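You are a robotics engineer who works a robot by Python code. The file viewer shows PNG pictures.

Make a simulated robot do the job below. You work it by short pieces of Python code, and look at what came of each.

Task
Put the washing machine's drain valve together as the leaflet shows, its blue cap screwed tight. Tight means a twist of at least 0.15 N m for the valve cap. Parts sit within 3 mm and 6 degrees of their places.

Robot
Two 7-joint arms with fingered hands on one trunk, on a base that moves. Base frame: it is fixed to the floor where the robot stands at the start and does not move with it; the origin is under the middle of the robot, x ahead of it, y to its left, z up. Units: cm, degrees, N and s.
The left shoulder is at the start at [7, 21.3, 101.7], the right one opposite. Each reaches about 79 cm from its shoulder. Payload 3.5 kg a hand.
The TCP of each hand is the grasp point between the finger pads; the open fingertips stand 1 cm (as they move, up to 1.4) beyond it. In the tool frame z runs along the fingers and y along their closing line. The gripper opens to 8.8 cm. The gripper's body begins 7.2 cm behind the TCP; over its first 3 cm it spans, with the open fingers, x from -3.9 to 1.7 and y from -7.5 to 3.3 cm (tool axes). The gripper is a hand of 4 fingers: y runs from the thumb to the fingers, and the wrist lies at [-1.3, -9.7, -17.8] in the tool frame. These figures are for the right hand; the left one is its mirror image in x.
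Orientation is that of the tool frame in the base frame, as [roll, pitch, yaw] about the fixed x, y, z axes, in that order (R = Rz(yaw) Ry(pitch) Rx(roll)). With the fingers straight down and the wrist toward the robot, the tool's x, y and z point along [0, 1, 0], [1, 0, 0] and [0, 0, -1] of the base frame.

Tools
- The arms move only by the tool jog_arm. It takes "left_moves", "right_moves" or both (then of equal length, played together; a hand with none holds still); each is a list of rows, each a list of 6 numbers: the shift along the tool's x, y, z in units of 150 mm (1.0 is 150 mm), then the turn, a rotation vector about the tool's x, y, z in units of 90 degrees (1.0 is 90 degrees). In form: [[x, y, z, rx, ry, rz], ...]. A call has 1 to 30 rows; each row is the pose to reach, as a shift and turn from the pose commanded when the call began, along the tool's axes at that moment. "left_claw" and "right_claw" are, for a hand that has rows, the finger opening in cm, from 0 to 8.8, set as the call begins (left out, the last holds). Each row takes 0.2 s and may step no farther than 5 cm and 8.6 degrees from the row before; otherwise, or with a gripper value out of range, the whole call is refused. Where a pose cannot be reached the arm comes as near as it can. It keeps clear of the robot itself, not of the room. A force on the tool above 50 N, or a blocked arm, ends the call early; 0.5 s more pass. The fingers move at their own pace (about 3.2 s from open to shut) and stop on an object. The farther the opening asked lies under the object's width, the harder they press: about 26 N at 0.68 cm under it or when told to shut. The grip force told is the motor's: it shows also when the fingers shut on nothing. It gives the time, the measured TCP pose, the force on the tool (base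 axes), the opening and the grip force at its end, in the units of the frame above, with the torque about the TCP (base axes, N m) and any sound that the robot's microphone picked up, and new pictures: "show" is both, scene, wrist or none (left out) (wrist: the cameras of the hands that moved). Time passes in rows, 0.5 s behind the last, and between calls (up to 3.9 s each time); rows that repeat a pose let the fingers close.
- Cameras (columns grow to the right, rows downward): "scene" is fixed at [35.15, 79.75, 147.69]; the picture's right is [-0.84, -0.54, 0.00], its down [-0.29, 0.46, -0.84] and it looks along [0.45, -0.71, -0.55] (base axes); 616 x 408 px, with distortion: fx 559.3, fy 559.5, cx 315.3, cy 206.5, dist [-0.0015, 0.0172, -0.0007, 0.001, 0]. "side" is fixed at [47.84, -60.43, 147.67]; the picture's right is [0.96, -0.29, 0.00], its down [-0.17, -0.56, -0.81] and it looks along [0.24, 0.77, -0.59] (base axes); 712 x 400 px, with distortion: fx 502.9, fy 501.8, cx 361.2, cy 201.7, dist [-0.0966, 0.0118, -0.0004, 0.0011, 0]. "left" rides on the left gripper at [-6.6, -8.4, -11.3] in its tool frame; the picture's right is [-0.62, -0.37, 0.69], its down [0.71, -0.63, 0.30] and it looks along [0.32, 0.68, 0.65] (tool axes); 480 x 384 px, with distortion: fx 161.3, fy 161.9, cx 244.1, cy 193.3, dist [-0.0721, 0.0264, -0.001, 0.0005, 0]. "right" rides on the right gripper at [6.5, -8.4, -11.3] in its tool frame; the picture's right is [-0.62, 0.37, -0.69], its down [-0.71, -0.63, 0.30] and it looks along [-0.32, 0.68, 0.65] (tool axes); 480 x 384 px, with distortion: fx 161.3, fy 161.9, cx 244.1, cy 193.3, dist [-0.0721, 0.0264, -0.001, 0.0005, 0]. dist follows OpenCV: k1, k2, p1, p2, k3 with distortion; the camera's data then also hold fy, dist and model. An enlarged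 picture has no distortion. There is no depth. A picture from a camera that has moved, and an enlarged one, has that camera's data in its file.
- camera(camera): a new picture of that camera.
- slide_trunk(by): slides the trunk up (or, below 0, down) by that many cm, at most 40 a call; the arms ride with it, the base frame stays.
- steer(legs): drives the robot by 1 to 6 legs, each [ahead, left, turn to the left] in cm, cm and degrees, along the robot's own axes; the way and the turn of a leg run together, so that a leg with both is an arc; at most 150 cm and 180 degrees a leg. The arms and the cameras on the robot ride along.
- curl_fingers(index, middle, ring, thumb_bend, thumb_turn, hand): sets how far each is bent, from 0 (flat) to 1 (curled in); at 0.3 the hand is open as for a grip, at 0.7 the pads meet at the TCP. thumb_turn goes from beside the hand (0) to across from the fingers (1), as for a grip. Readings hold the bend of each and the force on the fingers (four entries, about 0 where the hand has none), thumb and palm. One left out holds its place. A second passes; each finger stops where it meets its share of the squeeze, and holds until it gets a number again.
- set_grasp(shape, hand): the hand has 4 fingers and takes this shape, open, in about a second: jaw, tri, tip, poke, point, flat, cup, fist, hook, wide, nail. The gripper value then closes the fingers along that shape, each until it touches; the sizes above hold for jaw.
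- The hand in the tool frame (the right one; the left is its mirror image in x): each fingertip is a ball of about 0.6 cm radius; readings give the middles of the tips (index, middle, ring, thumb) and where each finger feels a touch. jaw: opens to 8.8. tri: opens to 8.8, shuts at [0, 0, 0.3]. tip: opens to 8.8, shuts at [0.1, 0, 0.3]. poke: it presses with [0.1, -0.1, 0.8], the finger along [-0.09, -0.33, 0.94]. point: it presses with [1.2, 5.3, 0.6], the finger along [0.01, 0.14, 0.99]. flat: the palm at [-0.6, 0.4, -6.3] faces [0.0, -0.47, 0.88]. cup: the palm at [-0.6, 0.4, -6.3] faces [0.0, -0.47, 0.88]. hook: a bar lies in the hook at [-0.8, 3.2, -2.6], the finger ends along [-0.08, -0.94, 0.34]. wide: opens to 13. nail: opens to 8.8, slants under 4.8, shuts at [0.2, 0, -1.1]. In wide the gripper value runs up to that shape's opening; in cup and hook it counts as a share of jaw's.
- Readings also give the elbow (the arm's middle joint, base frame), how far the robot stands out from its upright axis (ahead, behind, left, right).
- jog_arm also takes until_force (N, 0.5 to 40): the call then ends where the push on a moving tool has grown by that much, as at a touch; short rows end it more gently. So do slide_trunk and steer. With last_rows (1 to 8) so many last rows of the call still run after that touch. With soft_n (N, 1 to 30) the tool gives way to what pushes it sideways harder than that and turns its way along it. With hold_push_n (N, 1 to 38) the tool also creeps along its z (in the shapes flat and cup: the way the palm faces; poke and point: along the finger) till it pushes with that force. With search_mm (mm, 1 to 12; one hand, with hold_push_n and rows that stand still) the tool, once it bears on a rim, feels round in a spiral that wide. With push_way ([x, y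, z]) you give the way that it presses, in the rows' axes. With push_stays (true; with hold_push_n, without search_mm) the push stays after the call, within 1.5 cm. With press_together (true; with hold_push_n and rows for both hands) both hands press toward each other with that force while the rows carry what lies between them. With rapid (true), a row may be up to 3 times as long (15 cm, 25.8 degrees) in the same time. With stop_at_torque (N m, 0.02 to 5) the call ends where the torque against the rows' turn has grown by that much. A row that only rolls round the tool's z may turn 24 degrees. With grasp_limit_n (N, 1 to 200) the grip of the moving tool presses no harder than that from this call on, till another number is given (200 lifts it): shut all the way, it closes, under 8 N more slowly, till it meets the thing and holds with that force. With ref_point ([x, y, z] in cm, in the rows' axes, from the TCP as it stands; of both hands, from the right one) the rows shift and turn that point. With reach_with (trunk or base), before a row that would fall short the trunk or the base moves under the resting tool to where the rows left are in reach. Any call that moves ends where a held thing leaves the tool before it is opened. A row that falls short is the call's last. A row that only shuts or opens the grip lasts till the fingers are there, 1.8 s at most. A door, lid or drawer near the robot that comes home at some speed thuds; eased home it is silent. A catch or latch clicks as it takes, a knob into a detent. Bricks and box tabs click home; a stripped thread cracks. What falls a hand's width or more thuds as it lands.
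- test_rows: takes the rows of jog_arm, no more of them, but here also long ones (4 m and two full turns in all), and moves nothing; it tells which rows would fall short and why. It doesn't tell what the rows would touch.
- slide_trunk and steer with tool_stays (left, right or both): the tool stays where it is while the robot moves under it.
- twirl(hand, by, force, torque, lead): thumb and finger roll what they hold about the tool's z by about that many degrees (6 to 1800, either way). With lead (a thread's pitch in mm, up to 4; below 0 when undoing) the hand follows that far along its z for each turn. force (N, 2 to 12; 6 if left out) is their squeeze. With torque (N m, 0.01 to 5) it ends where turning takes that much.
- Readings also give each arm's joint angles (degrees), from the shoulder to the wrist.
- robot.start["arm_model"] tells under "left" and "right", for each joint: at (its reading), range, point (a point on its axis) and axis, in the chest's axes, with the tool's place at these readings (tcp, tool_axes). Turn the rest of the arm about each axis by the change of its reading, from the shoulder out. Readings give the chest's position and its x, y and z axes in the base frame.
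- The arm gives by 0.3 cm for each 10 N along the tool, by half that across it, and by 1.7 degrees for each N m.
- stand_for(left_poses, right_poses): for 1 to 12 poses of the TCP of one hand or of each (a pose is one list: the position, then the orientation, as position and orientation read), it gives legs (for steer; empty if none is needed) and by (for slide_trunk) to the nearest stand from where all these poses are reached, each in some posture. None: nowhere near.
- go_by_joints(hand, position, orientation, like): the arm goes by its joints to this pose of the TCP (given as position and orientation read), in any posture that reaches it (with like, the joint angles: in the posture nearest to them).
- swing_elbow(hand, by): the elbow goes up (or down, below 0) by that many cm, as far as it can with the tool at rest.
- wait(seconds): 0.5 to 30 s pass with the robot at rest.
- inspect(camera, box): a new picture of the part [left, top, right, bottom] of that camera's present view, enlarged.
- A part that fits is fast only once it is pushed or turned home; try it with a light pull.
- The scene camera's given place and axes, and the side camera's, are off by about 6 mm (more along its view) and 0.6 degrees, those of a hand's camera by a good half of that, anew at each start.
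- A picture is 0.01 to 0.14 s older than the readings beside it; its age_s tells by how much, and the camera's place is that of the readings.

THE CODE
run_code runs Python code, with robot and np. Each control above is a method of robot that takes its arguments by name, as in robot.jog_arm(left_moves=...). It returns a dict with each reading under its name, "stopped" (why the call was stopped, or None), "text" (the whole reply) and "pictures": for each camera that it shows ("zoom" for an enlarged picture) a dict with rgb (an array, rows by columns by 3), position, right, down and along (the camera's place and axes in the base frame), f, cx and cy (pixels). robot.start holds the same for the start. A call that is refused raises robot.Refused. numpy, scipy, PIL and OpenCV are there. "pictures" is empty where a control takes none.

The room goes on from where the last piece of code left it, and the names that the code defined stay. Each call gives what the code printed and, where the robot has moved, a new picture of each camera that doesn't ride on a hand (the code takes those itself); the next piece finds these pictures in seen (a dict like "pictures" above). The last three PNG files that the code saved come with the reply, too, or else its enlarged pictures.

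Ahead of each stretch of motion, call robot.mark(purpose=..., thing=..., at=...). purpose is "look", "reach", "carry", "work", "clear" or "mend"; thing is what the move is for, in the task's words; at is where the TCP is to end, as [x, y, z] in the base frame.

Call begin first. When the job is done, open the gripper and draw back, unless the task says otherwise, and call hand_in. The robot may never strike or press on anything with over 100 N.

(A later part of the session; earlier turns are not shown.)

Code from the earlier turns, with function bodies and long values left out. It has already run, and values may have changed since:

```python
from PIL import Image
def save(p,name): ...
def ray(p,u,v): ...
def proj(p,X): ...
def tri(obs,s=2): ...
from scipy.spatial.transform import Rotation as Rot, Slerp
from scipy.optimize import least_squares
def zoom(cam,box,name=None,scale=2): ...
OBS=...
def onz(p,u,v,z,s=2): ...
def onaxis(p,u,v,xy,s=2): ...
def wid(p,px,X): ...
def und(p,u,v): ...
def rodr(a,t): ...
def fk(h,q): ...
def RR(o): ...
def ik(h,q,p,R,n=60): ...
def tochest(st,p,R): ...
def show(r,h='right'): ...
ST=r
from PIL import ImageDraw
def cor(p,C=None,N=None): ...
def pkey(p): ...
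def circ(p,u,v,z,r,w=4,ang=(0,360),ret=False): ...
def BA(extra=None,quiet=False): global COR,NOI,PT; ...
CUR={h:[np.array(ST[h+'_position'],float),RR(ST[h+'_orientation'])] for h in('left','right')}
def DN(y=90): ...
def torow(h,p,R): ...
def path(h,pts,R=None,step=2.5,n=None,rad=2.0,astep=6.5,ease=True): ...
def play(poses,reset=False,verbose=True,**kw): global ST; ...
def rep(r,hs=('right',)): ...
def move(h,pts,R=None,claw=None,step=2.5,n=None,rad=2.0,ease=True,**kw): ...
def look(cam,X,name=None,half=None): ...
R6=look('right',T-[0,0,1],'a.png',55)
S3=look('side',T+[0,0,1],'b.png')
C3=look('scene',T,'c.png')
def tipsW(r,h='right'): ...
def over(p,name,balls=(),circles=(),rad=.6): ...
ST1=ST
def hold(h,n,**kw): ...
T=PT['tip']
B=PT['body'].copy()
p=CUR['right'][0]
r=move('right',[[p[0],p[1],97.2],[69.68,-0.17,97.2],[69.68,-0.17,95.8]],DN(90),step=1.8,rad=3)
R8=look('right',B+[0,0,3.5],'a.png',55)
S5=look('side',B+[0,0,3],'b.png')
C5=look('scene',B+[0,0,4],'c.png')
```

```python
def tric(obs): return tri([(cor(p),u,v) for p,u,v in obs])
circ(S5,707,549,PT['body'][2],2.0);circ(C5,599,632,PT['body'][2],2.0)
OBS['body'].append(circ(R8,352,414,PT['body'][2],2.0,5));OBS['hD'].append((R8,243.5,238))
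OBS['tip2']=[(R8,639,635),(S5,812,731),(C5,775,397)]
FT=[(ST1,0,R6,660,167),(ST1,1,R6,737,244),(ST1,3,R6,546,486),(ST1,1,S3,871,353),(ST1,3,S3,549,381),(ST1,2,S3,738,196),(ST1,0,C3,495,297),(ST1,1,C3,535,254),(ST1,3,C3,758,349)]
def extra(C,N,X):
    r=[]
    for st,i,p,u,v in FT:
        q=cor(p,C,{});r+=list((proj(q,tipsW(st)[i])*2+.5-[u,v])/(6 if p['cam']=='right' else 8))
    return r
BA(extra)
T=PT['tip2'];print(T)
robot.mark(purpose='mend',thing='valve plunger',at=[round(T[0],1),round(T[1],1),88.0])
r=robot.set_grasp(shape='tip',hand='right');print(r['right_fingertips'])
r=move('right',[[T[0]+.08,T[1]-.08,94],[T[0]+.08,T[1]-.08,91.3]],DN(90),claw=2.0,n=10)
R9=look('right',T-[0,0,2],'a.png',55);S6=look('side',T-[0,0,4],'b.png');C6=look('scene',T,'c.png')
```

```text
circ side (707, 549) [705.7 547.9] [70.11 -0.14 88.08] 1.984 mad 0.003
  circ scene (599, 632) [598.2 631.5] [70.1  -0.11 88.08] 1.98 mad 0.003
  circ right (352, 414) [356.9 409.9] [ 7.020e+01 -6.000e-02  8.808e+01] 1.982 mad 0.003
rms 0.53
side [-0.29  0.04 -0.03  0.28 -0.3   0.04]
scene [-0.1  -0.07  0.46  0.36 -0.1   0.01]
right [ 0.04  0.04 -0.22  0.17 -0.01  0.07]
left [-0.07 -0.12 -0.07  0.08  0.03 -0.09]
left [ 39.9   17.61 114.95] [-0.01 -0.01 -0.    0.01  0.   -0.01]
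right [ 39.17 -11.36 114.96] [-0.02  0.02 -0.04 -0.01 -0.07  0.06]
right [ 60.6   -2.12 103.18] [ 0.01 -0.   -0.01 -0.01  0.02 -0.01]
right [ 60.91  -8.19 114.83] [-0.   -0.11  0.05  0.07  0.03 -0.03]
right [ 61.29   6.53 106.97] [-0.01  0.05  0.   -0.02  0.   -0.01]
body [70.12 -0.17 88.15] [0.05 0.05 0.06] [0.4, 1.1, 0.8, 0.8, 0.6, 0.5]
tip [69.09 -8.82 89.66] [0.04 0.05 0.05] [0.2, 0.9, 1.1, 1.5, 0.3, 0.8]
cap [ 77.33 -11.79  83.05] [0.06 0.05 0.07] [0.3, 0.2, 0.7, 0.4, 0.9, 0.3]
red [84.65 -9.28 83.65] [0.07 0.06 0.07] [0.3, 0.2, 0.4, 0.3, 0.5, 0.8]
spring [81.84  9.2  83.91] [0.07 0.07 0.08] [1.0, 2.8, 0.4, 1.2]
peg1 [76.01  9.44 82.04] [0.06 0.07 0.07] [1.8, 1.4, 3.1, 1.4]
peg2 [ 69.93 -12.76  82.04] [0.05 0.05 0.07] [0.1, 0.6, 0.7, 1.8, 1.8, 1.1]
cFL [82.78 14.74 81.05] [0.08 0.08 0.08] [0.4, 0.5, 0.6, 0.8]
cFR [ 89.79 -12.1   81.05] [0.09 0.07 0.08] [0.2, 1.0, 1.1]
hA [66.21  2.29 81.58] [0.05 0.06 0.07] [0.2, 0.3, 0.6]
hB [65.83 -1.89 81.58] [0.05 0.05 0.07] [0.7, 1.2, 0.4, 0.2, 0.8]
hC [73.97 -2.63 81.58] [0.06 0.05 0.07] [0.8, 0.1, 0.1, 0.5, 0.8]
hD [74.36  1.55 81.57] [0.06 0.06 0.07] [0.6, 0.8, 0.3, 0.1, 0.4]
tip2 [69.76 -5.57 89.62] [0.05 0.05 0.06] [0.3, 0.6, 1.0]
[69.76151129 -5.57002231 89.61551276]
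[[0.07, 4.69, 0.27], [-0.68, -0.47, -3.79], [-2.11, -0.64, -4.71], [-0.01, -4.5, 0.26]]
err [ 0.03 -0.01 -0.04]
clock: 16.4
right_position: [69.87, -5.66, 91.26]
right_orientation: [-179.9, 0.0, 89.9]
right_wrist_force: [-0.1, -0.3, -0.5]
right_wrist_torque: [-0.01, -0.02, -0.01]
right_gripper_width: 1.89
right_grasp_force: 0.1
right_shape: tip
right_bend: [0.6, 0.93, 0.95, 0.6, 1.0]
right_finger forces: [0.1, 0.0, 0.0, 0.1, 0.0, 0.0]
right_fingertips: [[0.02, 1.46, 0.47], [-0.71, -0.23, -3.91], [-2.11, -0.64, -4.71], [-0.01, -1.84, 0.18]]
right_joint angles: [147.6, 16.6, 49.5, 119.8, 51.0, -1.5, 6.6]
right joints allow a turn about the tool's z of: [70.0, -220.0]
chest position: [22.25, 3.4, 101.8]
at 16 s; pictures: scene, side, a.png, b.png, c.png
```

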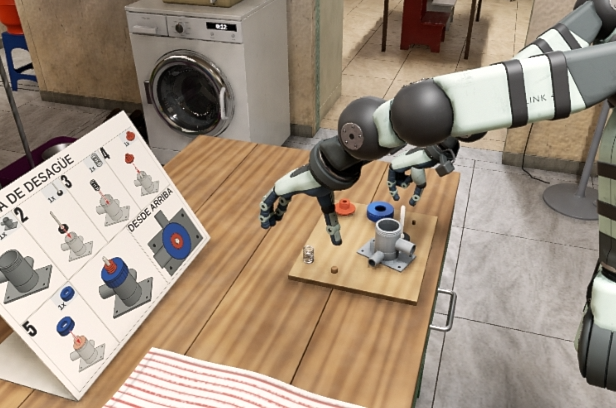

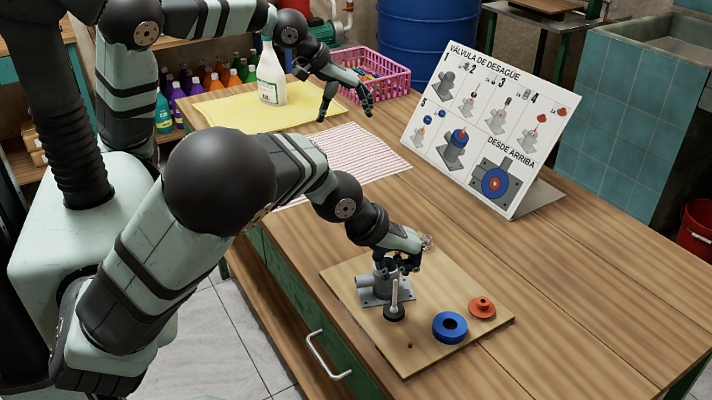

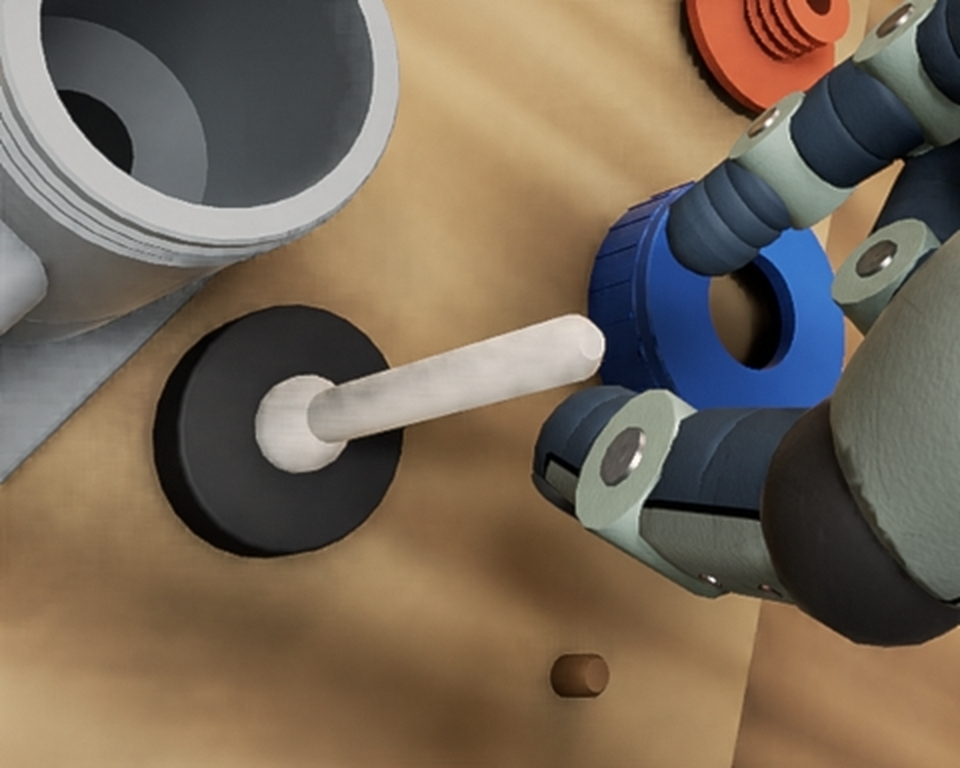

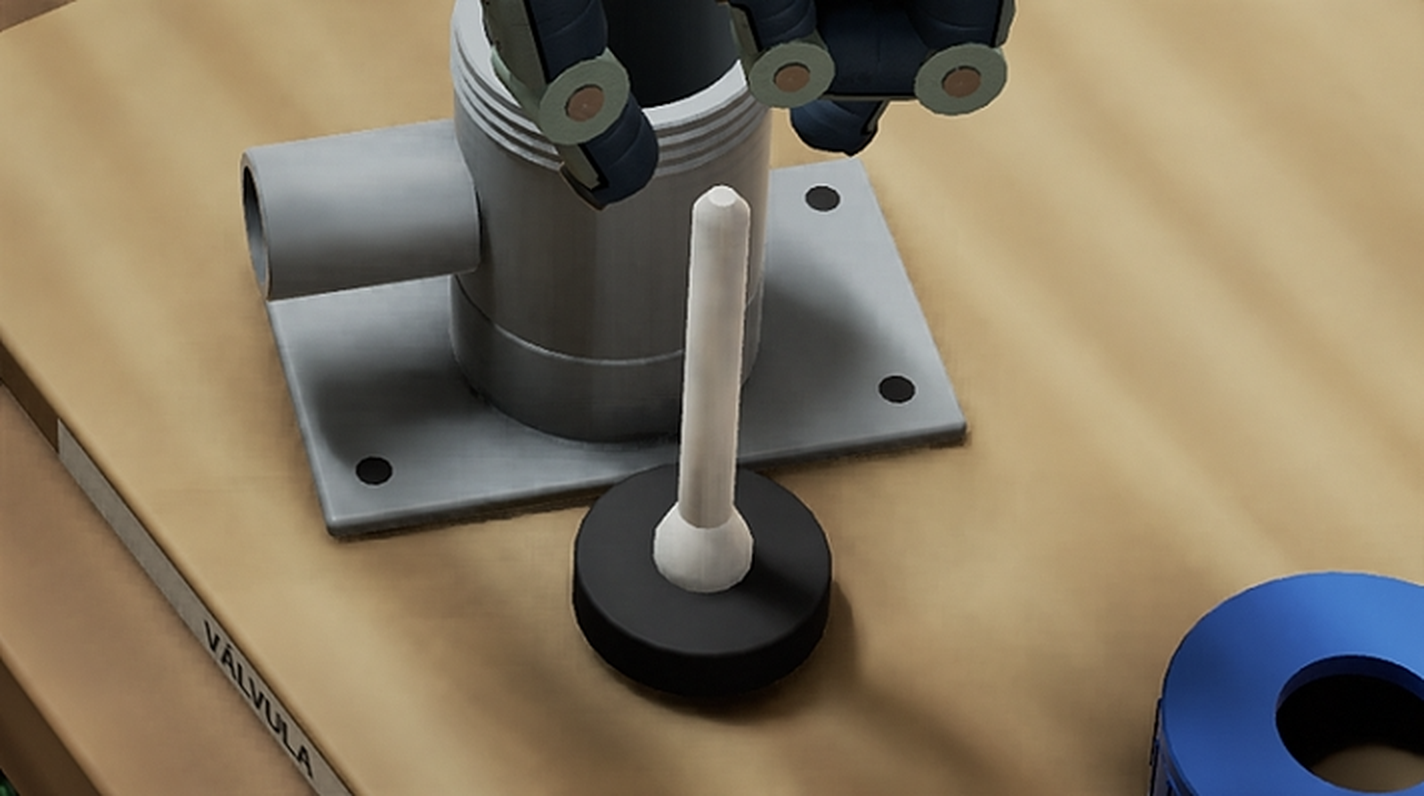

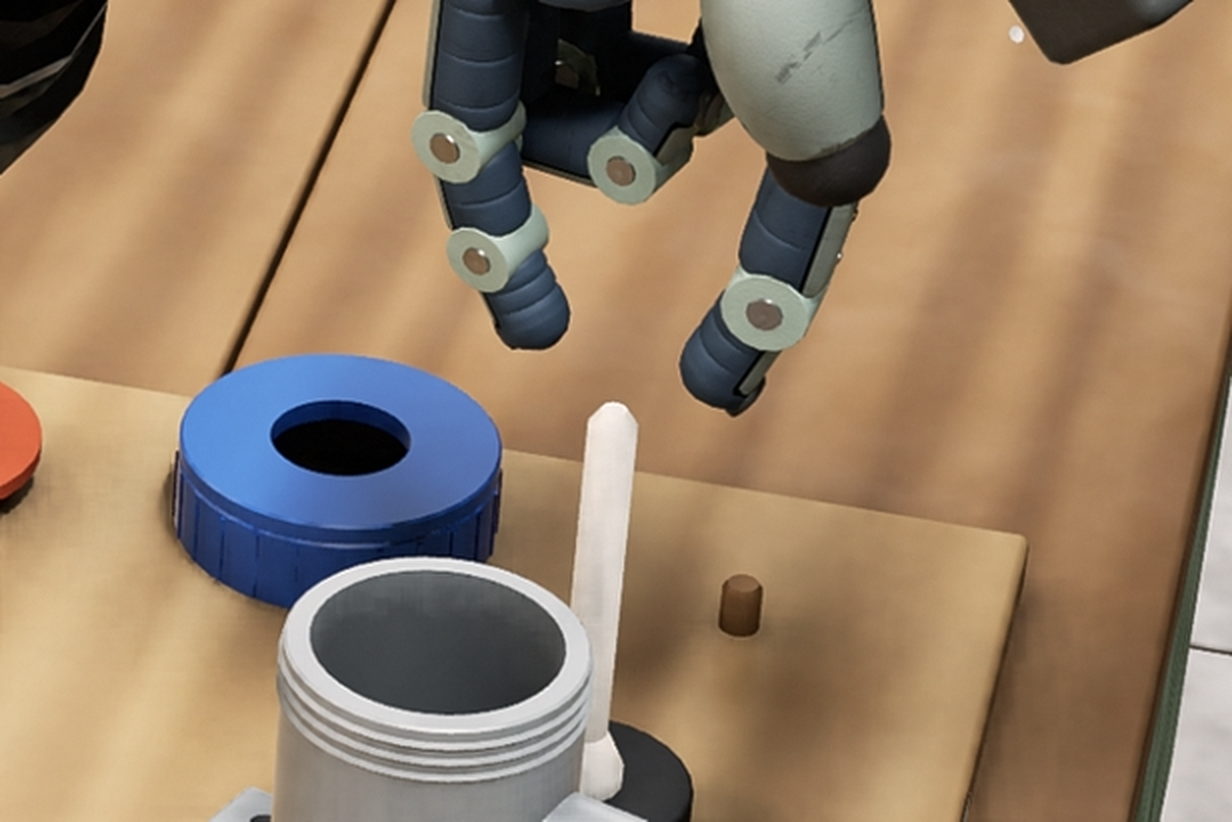

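```python
def truepose(obs,h='right',st=None):
    """obs: list of (p,u,v,X). returns estimated true TCP in scene coordinates"""
    st=st or ST
    def res(x):
        r=[]
        for p,u,v,X in obs:
            q=cor(p,None,{});Rn=Rot.from_rotvec(np.radians(x[3:])).as_matrix();c=np.array(st[h+'_position'])
            r+=list((proj(q,c+Rn.T@(np.array(X)-c-x[:3]))*2+.5-[u,v])/1.0)
        return np.r_[r,x[:3]/.06,x[3:]/.05]
    s=least_squares(res,np.zeros(6));print('pose corr',s.x.round(2),'res',s.fun[:-6].round(1))
    return np.array(st[h+'_position'])+s.x[:3]
tp=truepose([(R9,592,344,PT['tip2']),(R9,597,674,PT['peg2'])]);print(tp,PT['tip2']-tp,CUR['right'][0])
for p,n in((R9,'a.png'),(S6,'b.png'),(C6,'c.png')): over(p,n,tipsW(ST)[[0,3]],[(PT['tip2']-[0,0,7.37],1.88),(PT['tip2'],.2)])
```

```text
pose corr [-0.09  0.03 -0.04  0.01  0.02 -0.01] res [ 0.1 -0.2 -0.5  0.6]
[69.78187    -5.63130392 91.22361724] [-0.02035871  0.06128162 -1.60810447] [69.8500579  -5.65301561 91.288     ]
right [705. 238.]
right [605. 458.]
side [834. 116.]
side [610. 151.]
scene [532. 317.]
scene [724. 360.]
at 16 s; pictures: a.png, b.png, c.png
```

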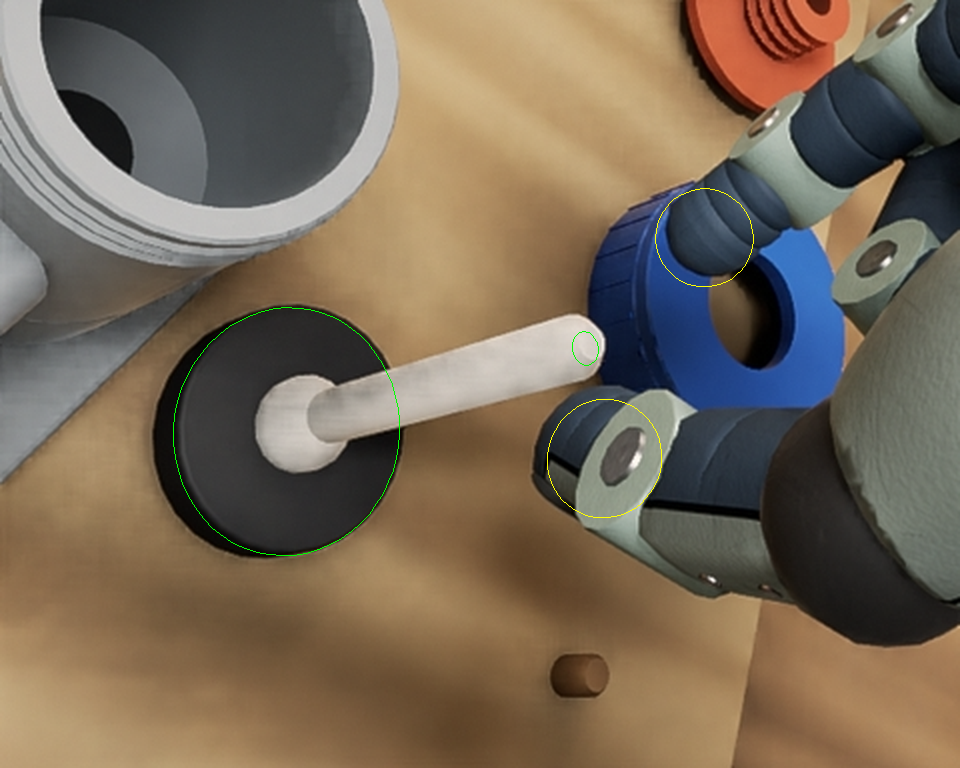

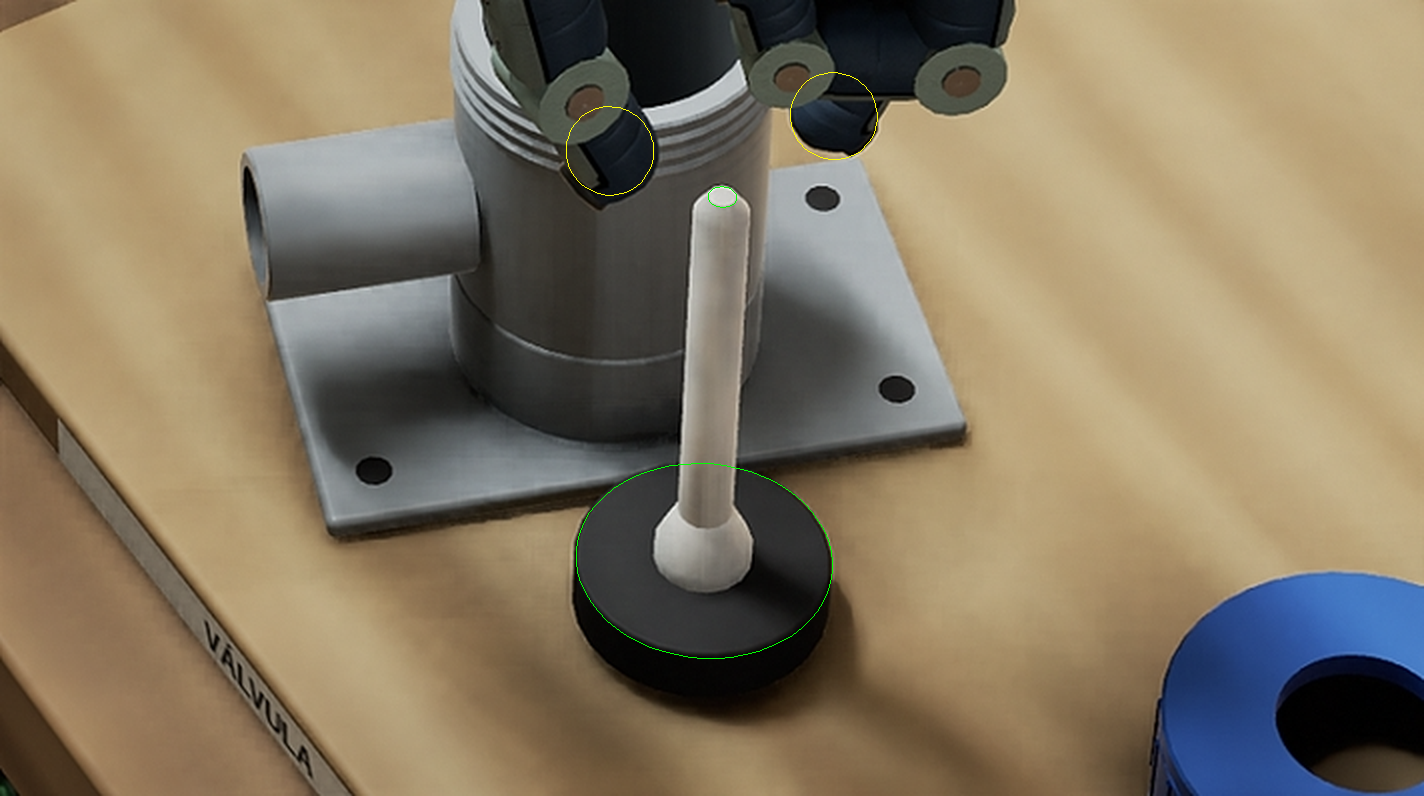

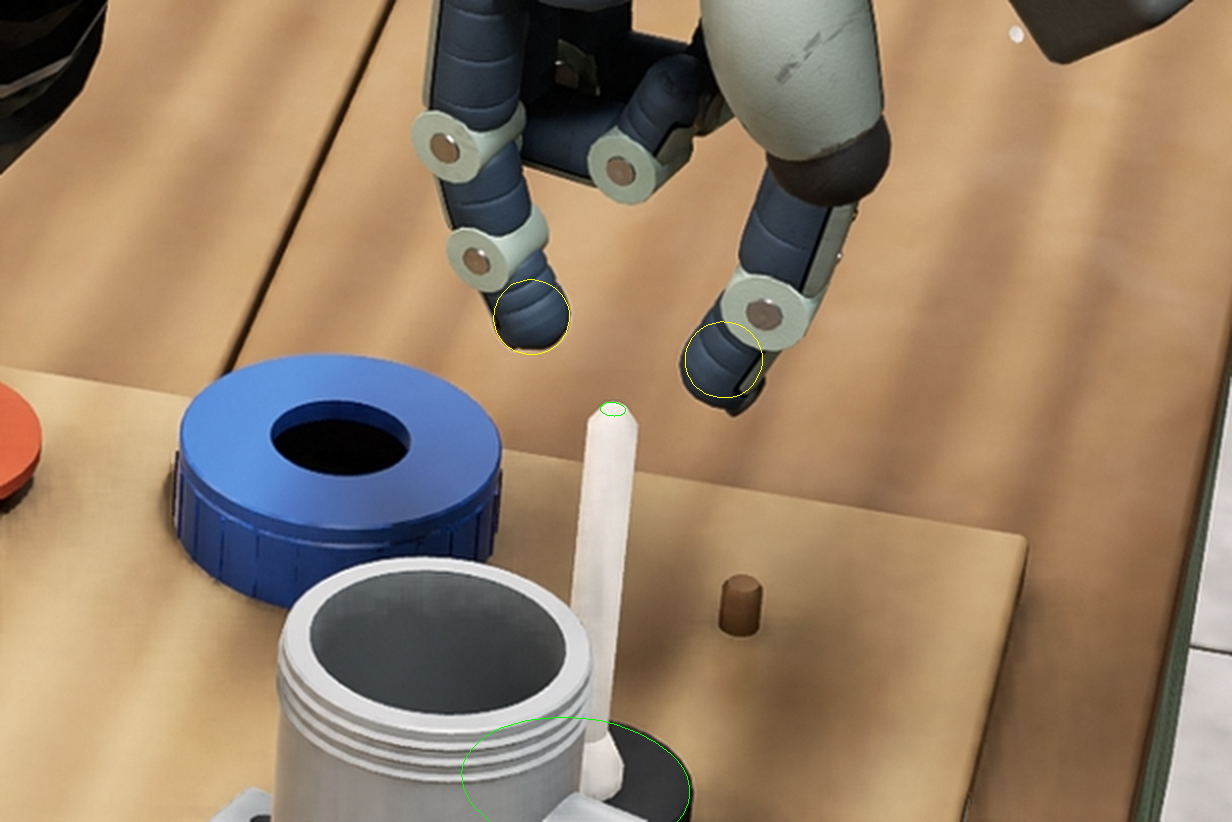

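```python
CUR['right'][0]=tp.copy()
r=move('right',[[69.79,-5.60,88.45]],step=1.0,verbose=False)
r=hold('right',5,right_claw=0,grasp_limit_n=5)
T=PT['tip2']
R10=look('right',T-[0,0,3],'a.png',55);S7=look('side',T-[0,0,4],'b.png');C7=look('scene',T,'c.png')
```

```text
err [0.07 0.06 0.05]
err [ 0.06 -0.01  0.08]
clock: 19.6
right_position: [69.87, -5.59, 88.54]
right_orientation: [-179.9, 0.0, 89.9]
right_wrist_force: [0.0, 0.0, 0.5]
right_mean force: [-0.1, 0.01, 0.31]
right_wrist_torque: [0.01, 0.02, 0.0]
right_gripper_width: 0.29
right_grasp_force: 5.2
right_shape: tip
right_bend: [0.68, 0.99, 1.0, 0.68, 1.0]
right_finger forces: [4.7, 0.1, 0.0, 0.0, 4.8, 0.0]
right_fingertips: [[0.11, 0.73, 0.32], [-0.75, -0.33, -4.7], [-2.08, -0.49, -5.3], [-0.03, -0.87, 0.3]]
right_touch: [[0.16, 0.31, 0.31], -, -, [-0.01, -0.42, 0.24]]
right_joint angles: [144.3, 15.5, 48.0, 121.2, 49.8, 3.2, 8.2]
right joints allow a turn about the tool's z of: [80.0, -210.0]
chest position: [22.25, 3.4, 101.8]
at 20 s; pictures: scene, side, a.png, b.png, c.png
```

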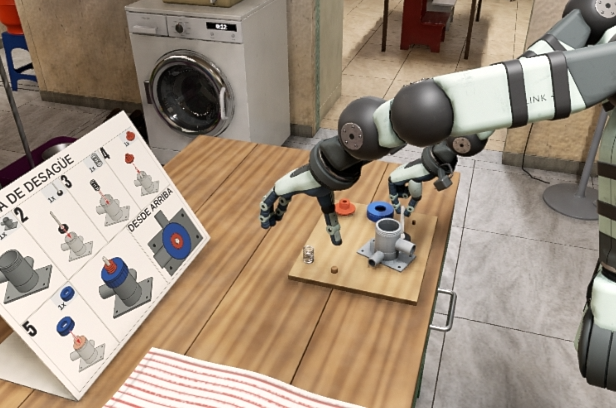

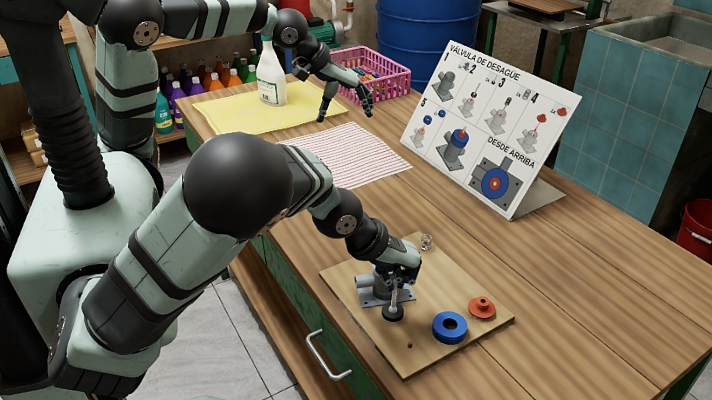

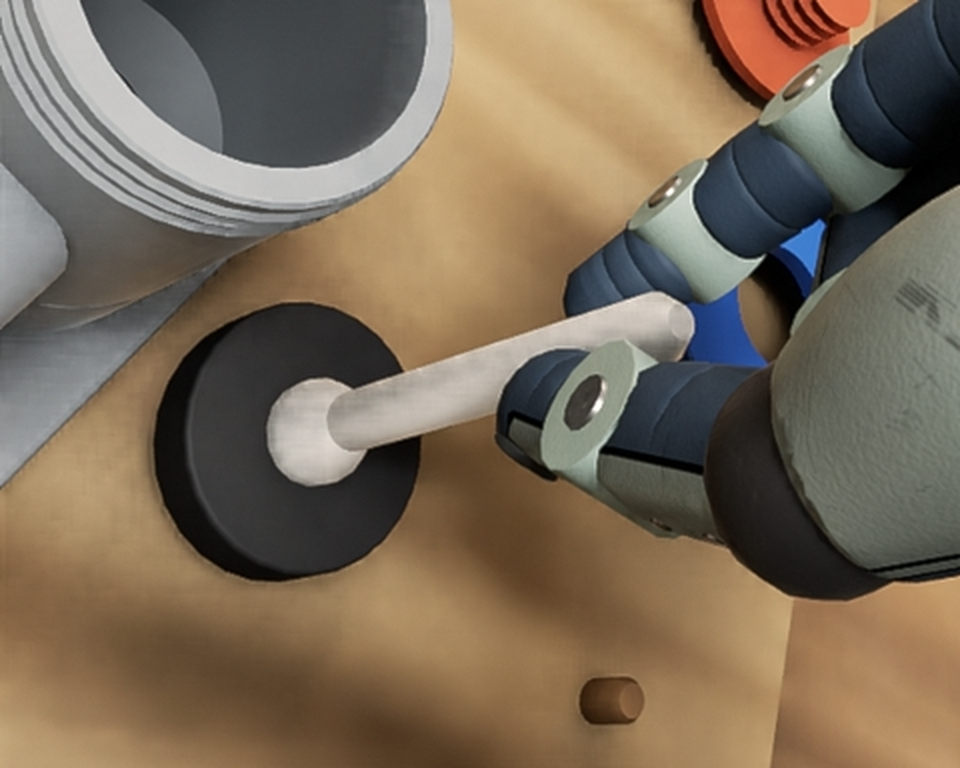

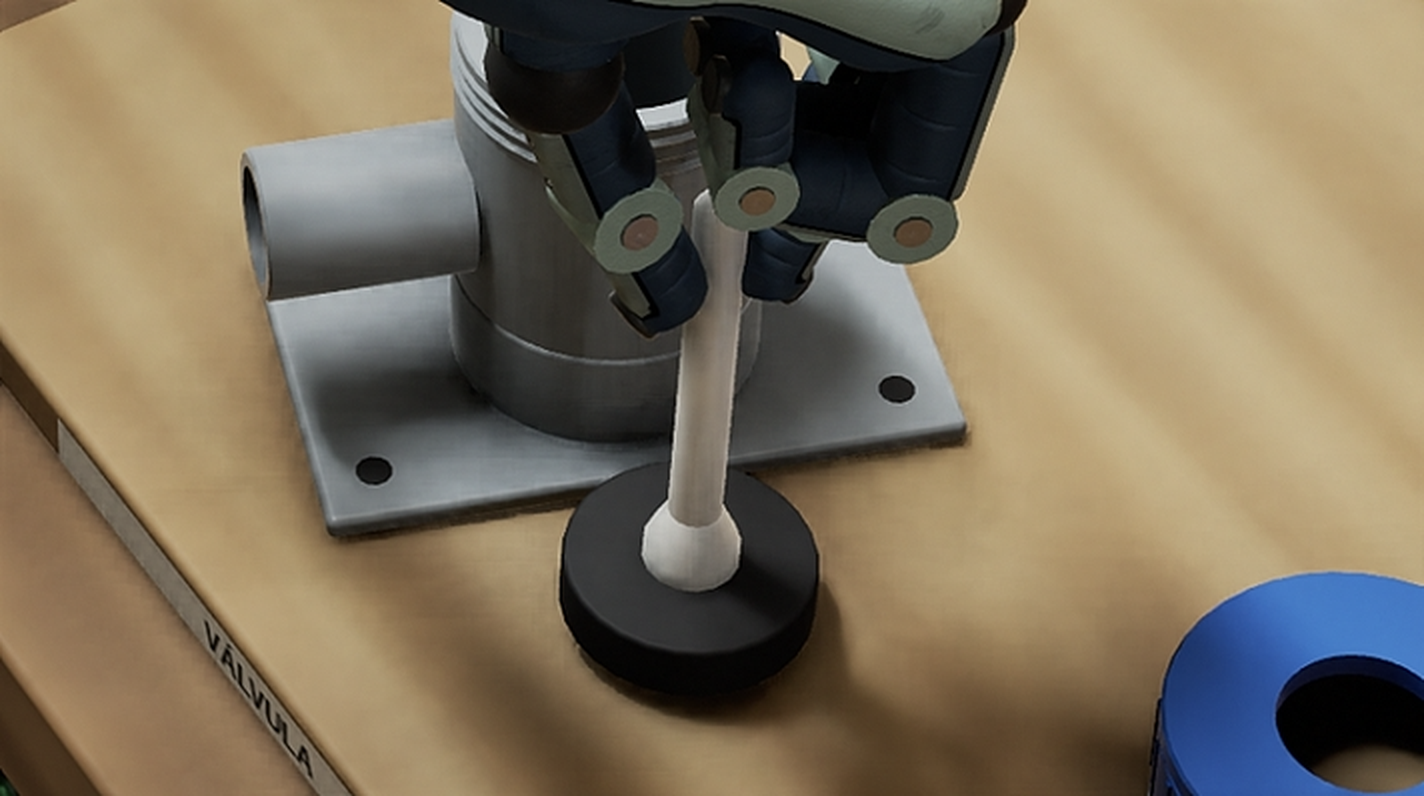

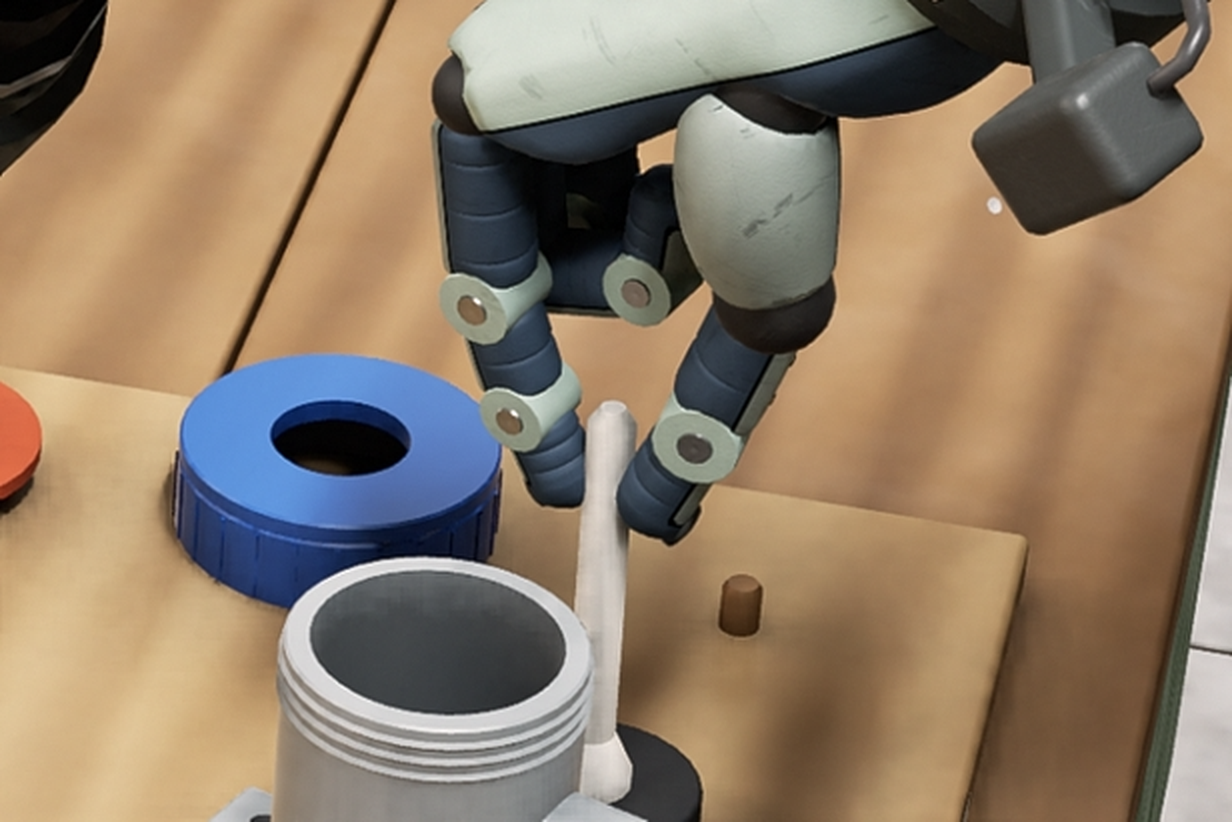

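```python
robot.mark(purpose='carry',thing='valve plunger',at=[70.3,-0.2,91.0])
B=PT['body'].copy();p=CUR['right'][0].copy()
r=move('right',[p+[0,0,1.6]],n=3)
ft=np.array(r['right_fingertips'])
if not r['stopped'] and ft[0,1]-ft[3,1]>1.5 and abs(ft[0,0]-ft[3,0])<.3:
    r=move('right',[[p[0],p[1],97.2],[70.3,-0.22,97.2],[70.3,-0.22,96.2]],step=1.8,rad=2)
R11=look('right',B+[0,0,3.5],'a.png',55);S8=look('side',B+[0,0,3],'b.png');C8=look('scene',B+[0,0,4],'c.png')
```

```text
err [0.04 0.03 0.03]
clock: 20.5
right_position: [69.87, -5.55, 90.12]
right_orientation: [180.0, -0.1, 89.9]
right_wrist_force: [-0.1, 0.0, -1.0]
right_wrist_torque: [-0.01, 0.01, -0.01]
right_gripper_width: 0.29
right_grasp_force: 5.2
right_shape: tip
right_bend: [0.68, 1.0, 1.0, 0.68, 1.0]
right_finger forces: [4.7, 0.2, 0.0, 0.0, 4.6, 0.0]
right_fingertips: [[0.06, 0.75, 0.39], [-0.7, -0.29, -4.78], [-2.08, -0.49, -5.3], [-0.03, -0.87, 0.3]]
right_touch: [[0.12, 0.35, 0.33], -, -, [-0.09, -0.33, 0.29]]
right_joint angles: [146.4, 16.1, 48.6, 120.6, 50.2, 0.6, 7.5]
right joints allow a turn about the tool's z of: [70.0, -210.0]
chest position: [22.24, 3.41, 101.8]
err [-0.08 -0.2  -0.07]
clock: 22.7
right_position: [70.22, -0.42, 96.13]
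right_orientation: [-179.9, 0.0, 89.8]
right_wrist_force: [-0.6, 0.0, -0.3]
right_wrist_torque: [0.02, 0.0, 0.0]
right_gripper_width: 0.29
right_grasp_force: 5.6
right_shape: tip
right_bend: [0.68, 1.0, 1.0, 0.68, 1.0]
right_finger forces: [4.7, 0.1, 0.0, 0.0, 4.7, 0.0]
right_fingertips: [[0.06, 0.75, 0.39], [-0.7, -0.29, -4.78], [-2.08, -0.49, -5.3], [-0.03, -0.87, 0.3]]
right_touch: [[0.11, 0.34, 0.25], -, -, [0.04, -0.44, 0.31]]
right_joint angles: [150.8, 8.7, 54.9, 109.8, 53.3, -12.3, 7.8]
right joints allow a turn about the tool's z of: [50.0, -210.0]
chest position: [22.27, 3.41, 101.75]
at 23 s; pictures: scene, side, a.png, b.png, c.png
```

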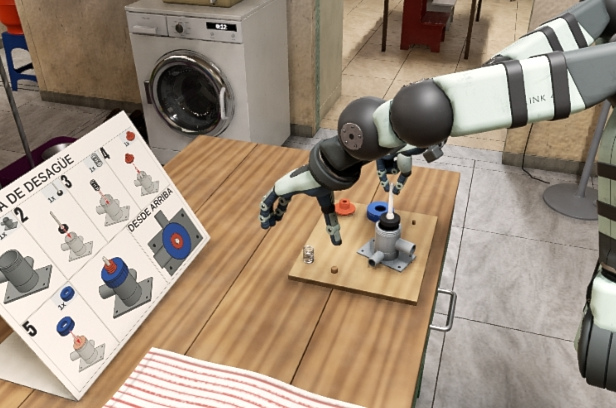

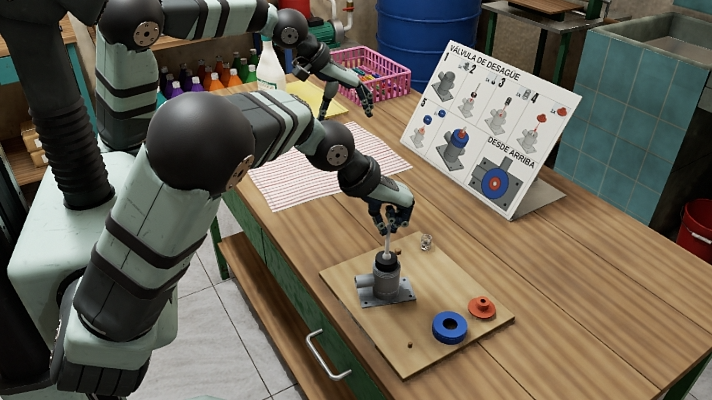

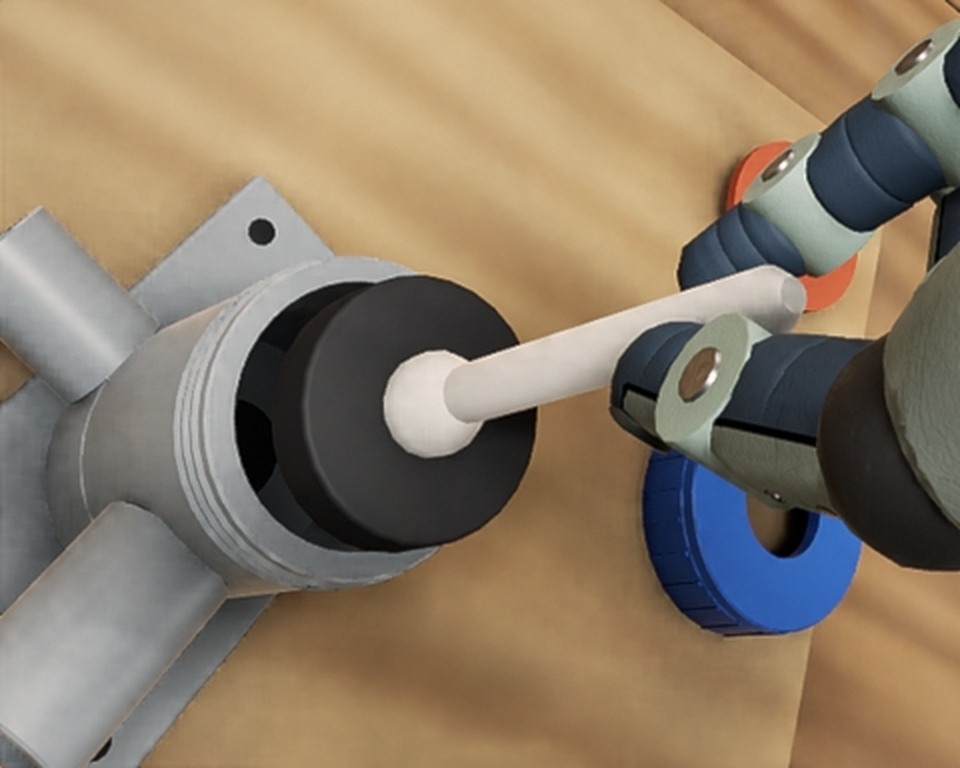

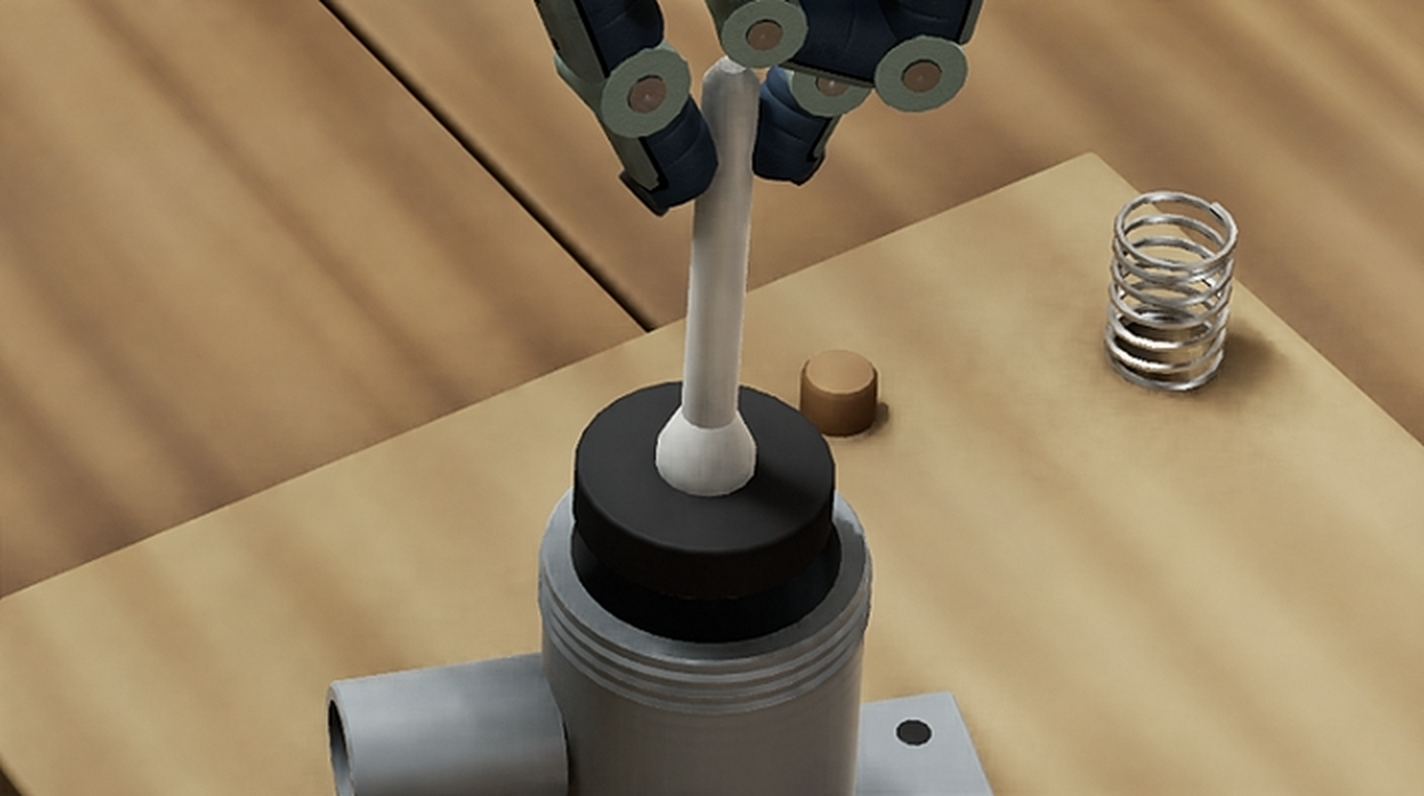

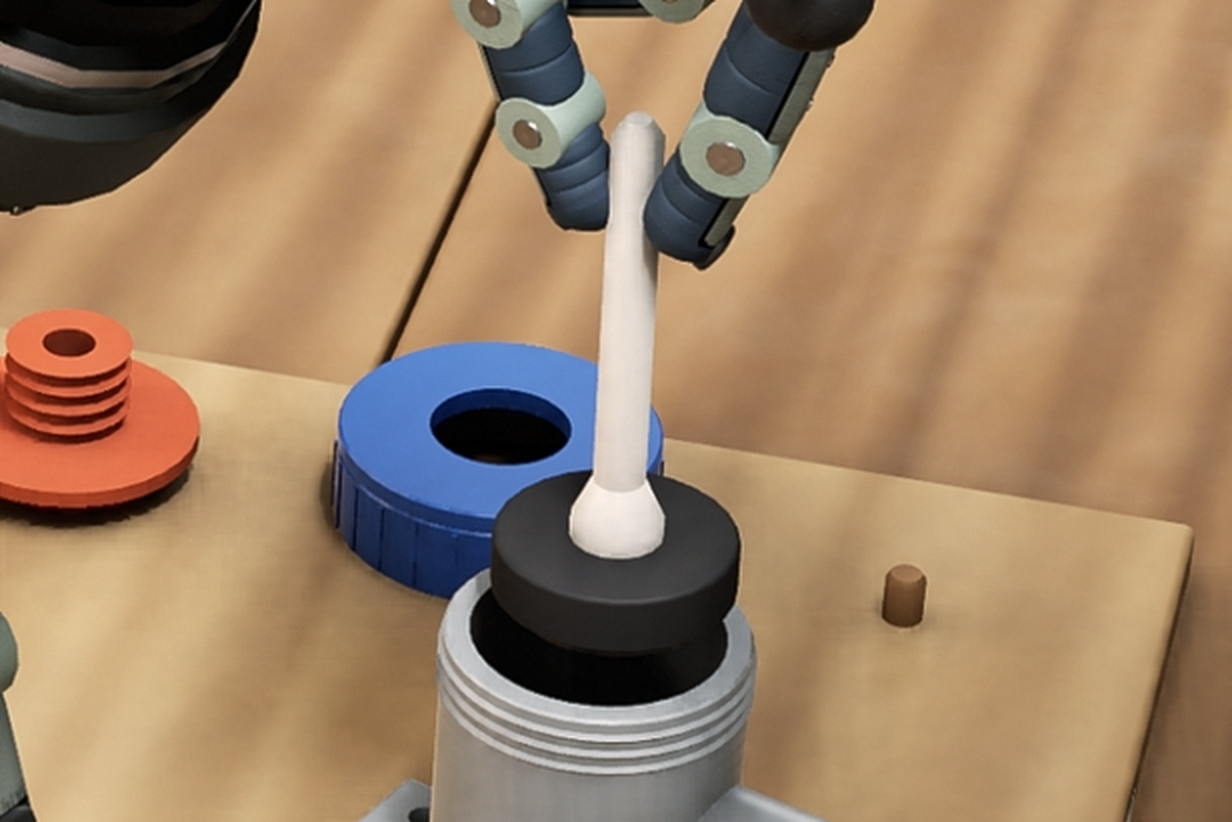

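```python
print(tric([(S8,705,468),(C8,616,536)]), tric([(S8,731,64),(C8,639,119)]), B)
o1=circ(S8,705,459,89.95,.73,2.5,ang=(160,340));o2=circ(C8,617,529,89.95,.73,2.5,ang=(30,200))
print(tric([o1,o2]))
X=tric([o1,o2])[0]
for p,n in((S8,'b.png'),(C8,'c.png')): over(p,n,[],[(X,.73),(X-[0,0,.08],1.87),(X-[0,0,1.2],1.87),(B,1.98)])
```

```text
(array([70.01, -0.31, 89.87]), [0.01, 0.01]) (array([70.2 , -0.26, 97.23]), [0.01, 0.01]) [70.11658223 -0.16589664 88.15069841]
  circ side (705, 459) [705.9 461.6] [70.04 -0.27 89.95] 0.717 mad 0.004
  circ scene (617, 529) [615.2 532. ] [70.01 -0.28 89.95] 0.714 mad 0.004
(array([70.03, -0.28, 89.96]), [0.01, 0.01])
at 23 s; pictures: b.png, c.png
```

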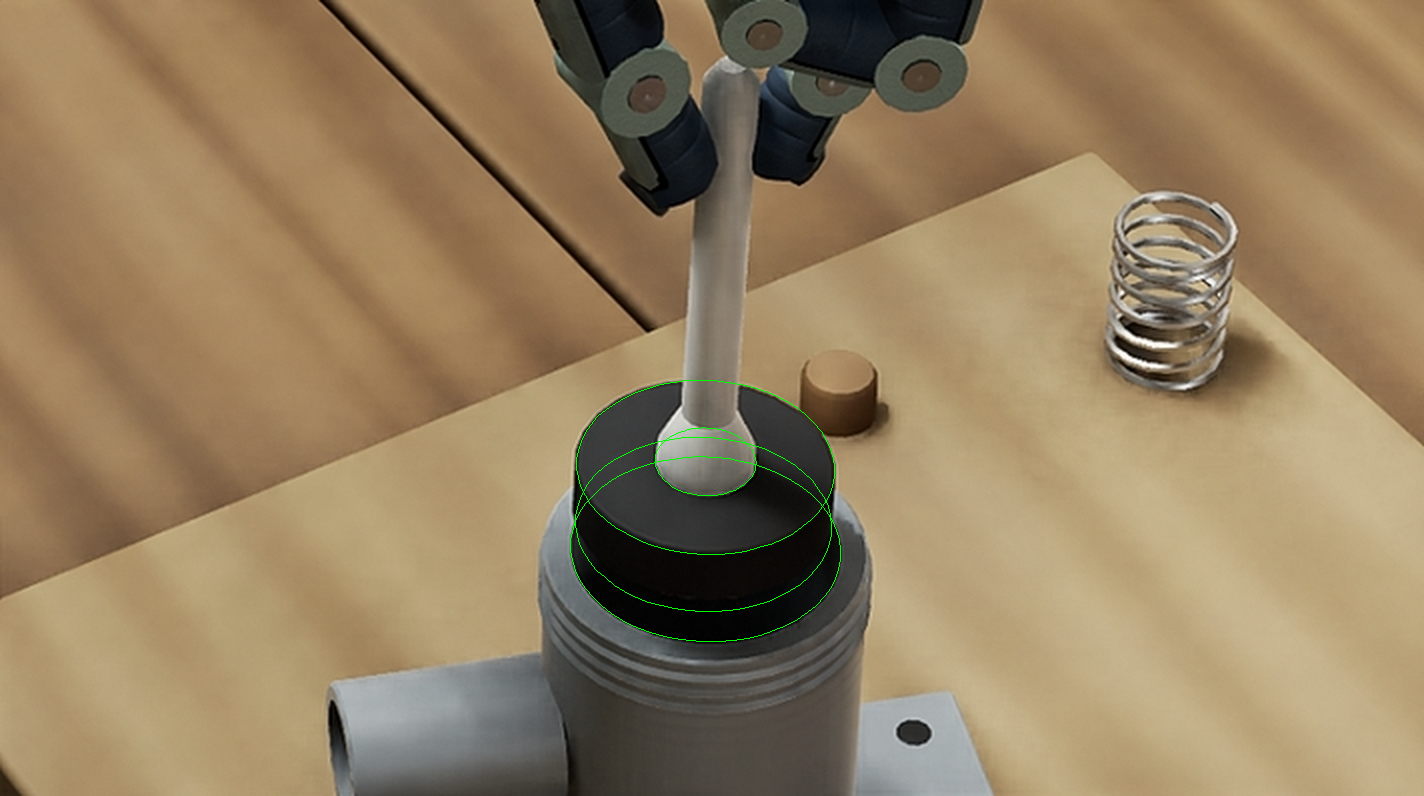

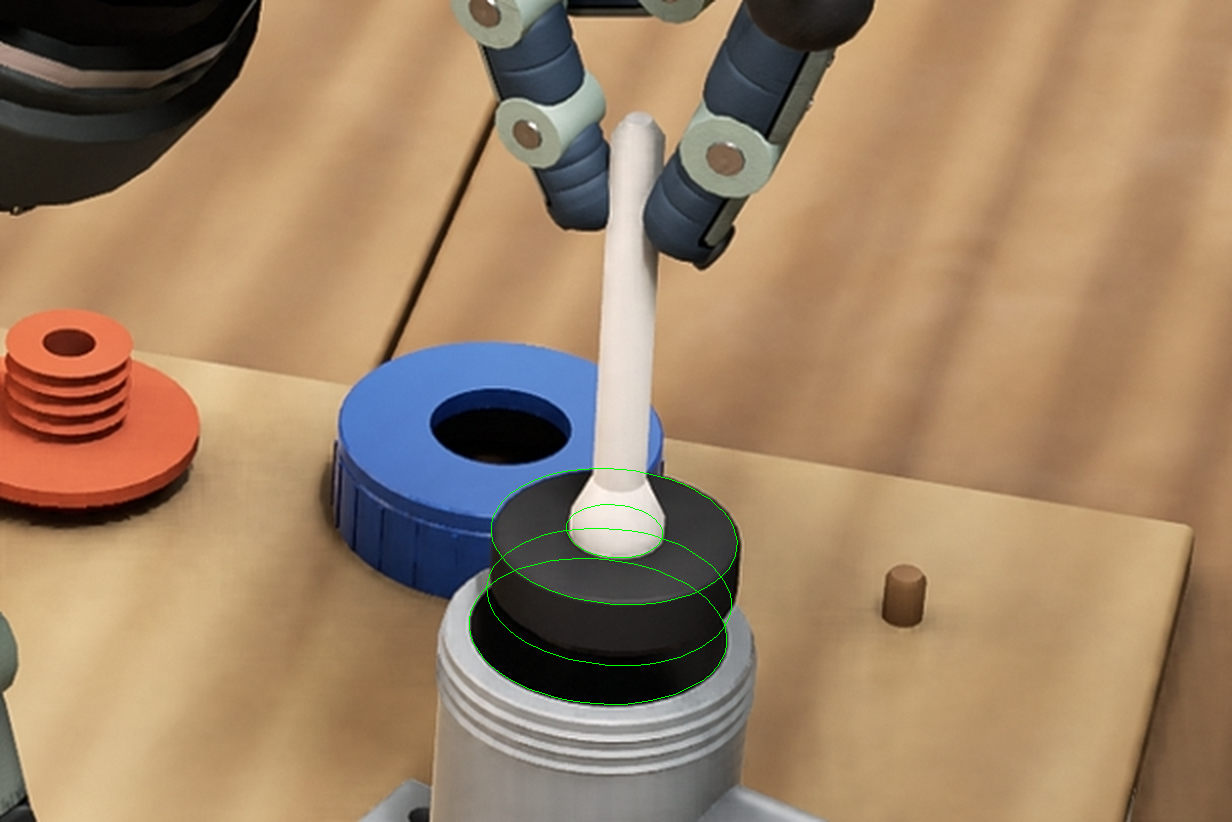

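```python
p=CUR['right'][0].copy();R=CUR['right'][1];q=p+[.11,.12,0]
ps=[(q-[0,0,d],R) for d in (.1,.3,.6,.9,1.3,1.8,2.3,2.8,3.3,3.8,4.2,4.5,4.8,5.0,5.15,5.3)]
r=play({'right':ps},until_force=2.0)
R12=look('right',B+[0,0,0],'a.png',55);S9=look('side',B+[0,0,1],'b.png');C9=look('scene',B+[0,0,2],'c.png')
```

```text
err [ 0.    0.14 -0.03]
clock: 26.4
right_position: [70.39, -0.02, 90.85]
right_orientation: [-179.9, 0.0, 89.9]
right_wrist_force: [-0.4, 0.1, -0.8]
right_wrist_torque: [0.01, -0.02, -0.02]
right_gripper_width: 0.29
right_grasp_force: 5.1
right_shape: tip
right_bend: [0.68, 1.0, 1.0, 0.69, 1.0]
right_finger forces: [4.5, 0.0, 0.0, 0.0, 4.5, 0.0]
right_fingertips: [[0.11, 0.72, 0.35], [-0.7, -0.29, -4.78], [-2.07, -0.37, -5.4], [-0.03, -0.87, 0.3]]
right_touch: [[0.12, 0.34, 0.4], -, -, [0.0, -0.43, 0.29]]
right_joint angles: [145.3, 6.4, 52.7, 113.1, 51.2, -4.1, 12.0]
right joints allow a turn about the tool's z of: [50.0, -230.0]
chest position: [22.26, 3.43, 101.75]
at 26 s; pictures: scene, side, a.png, b.png, c.png
```

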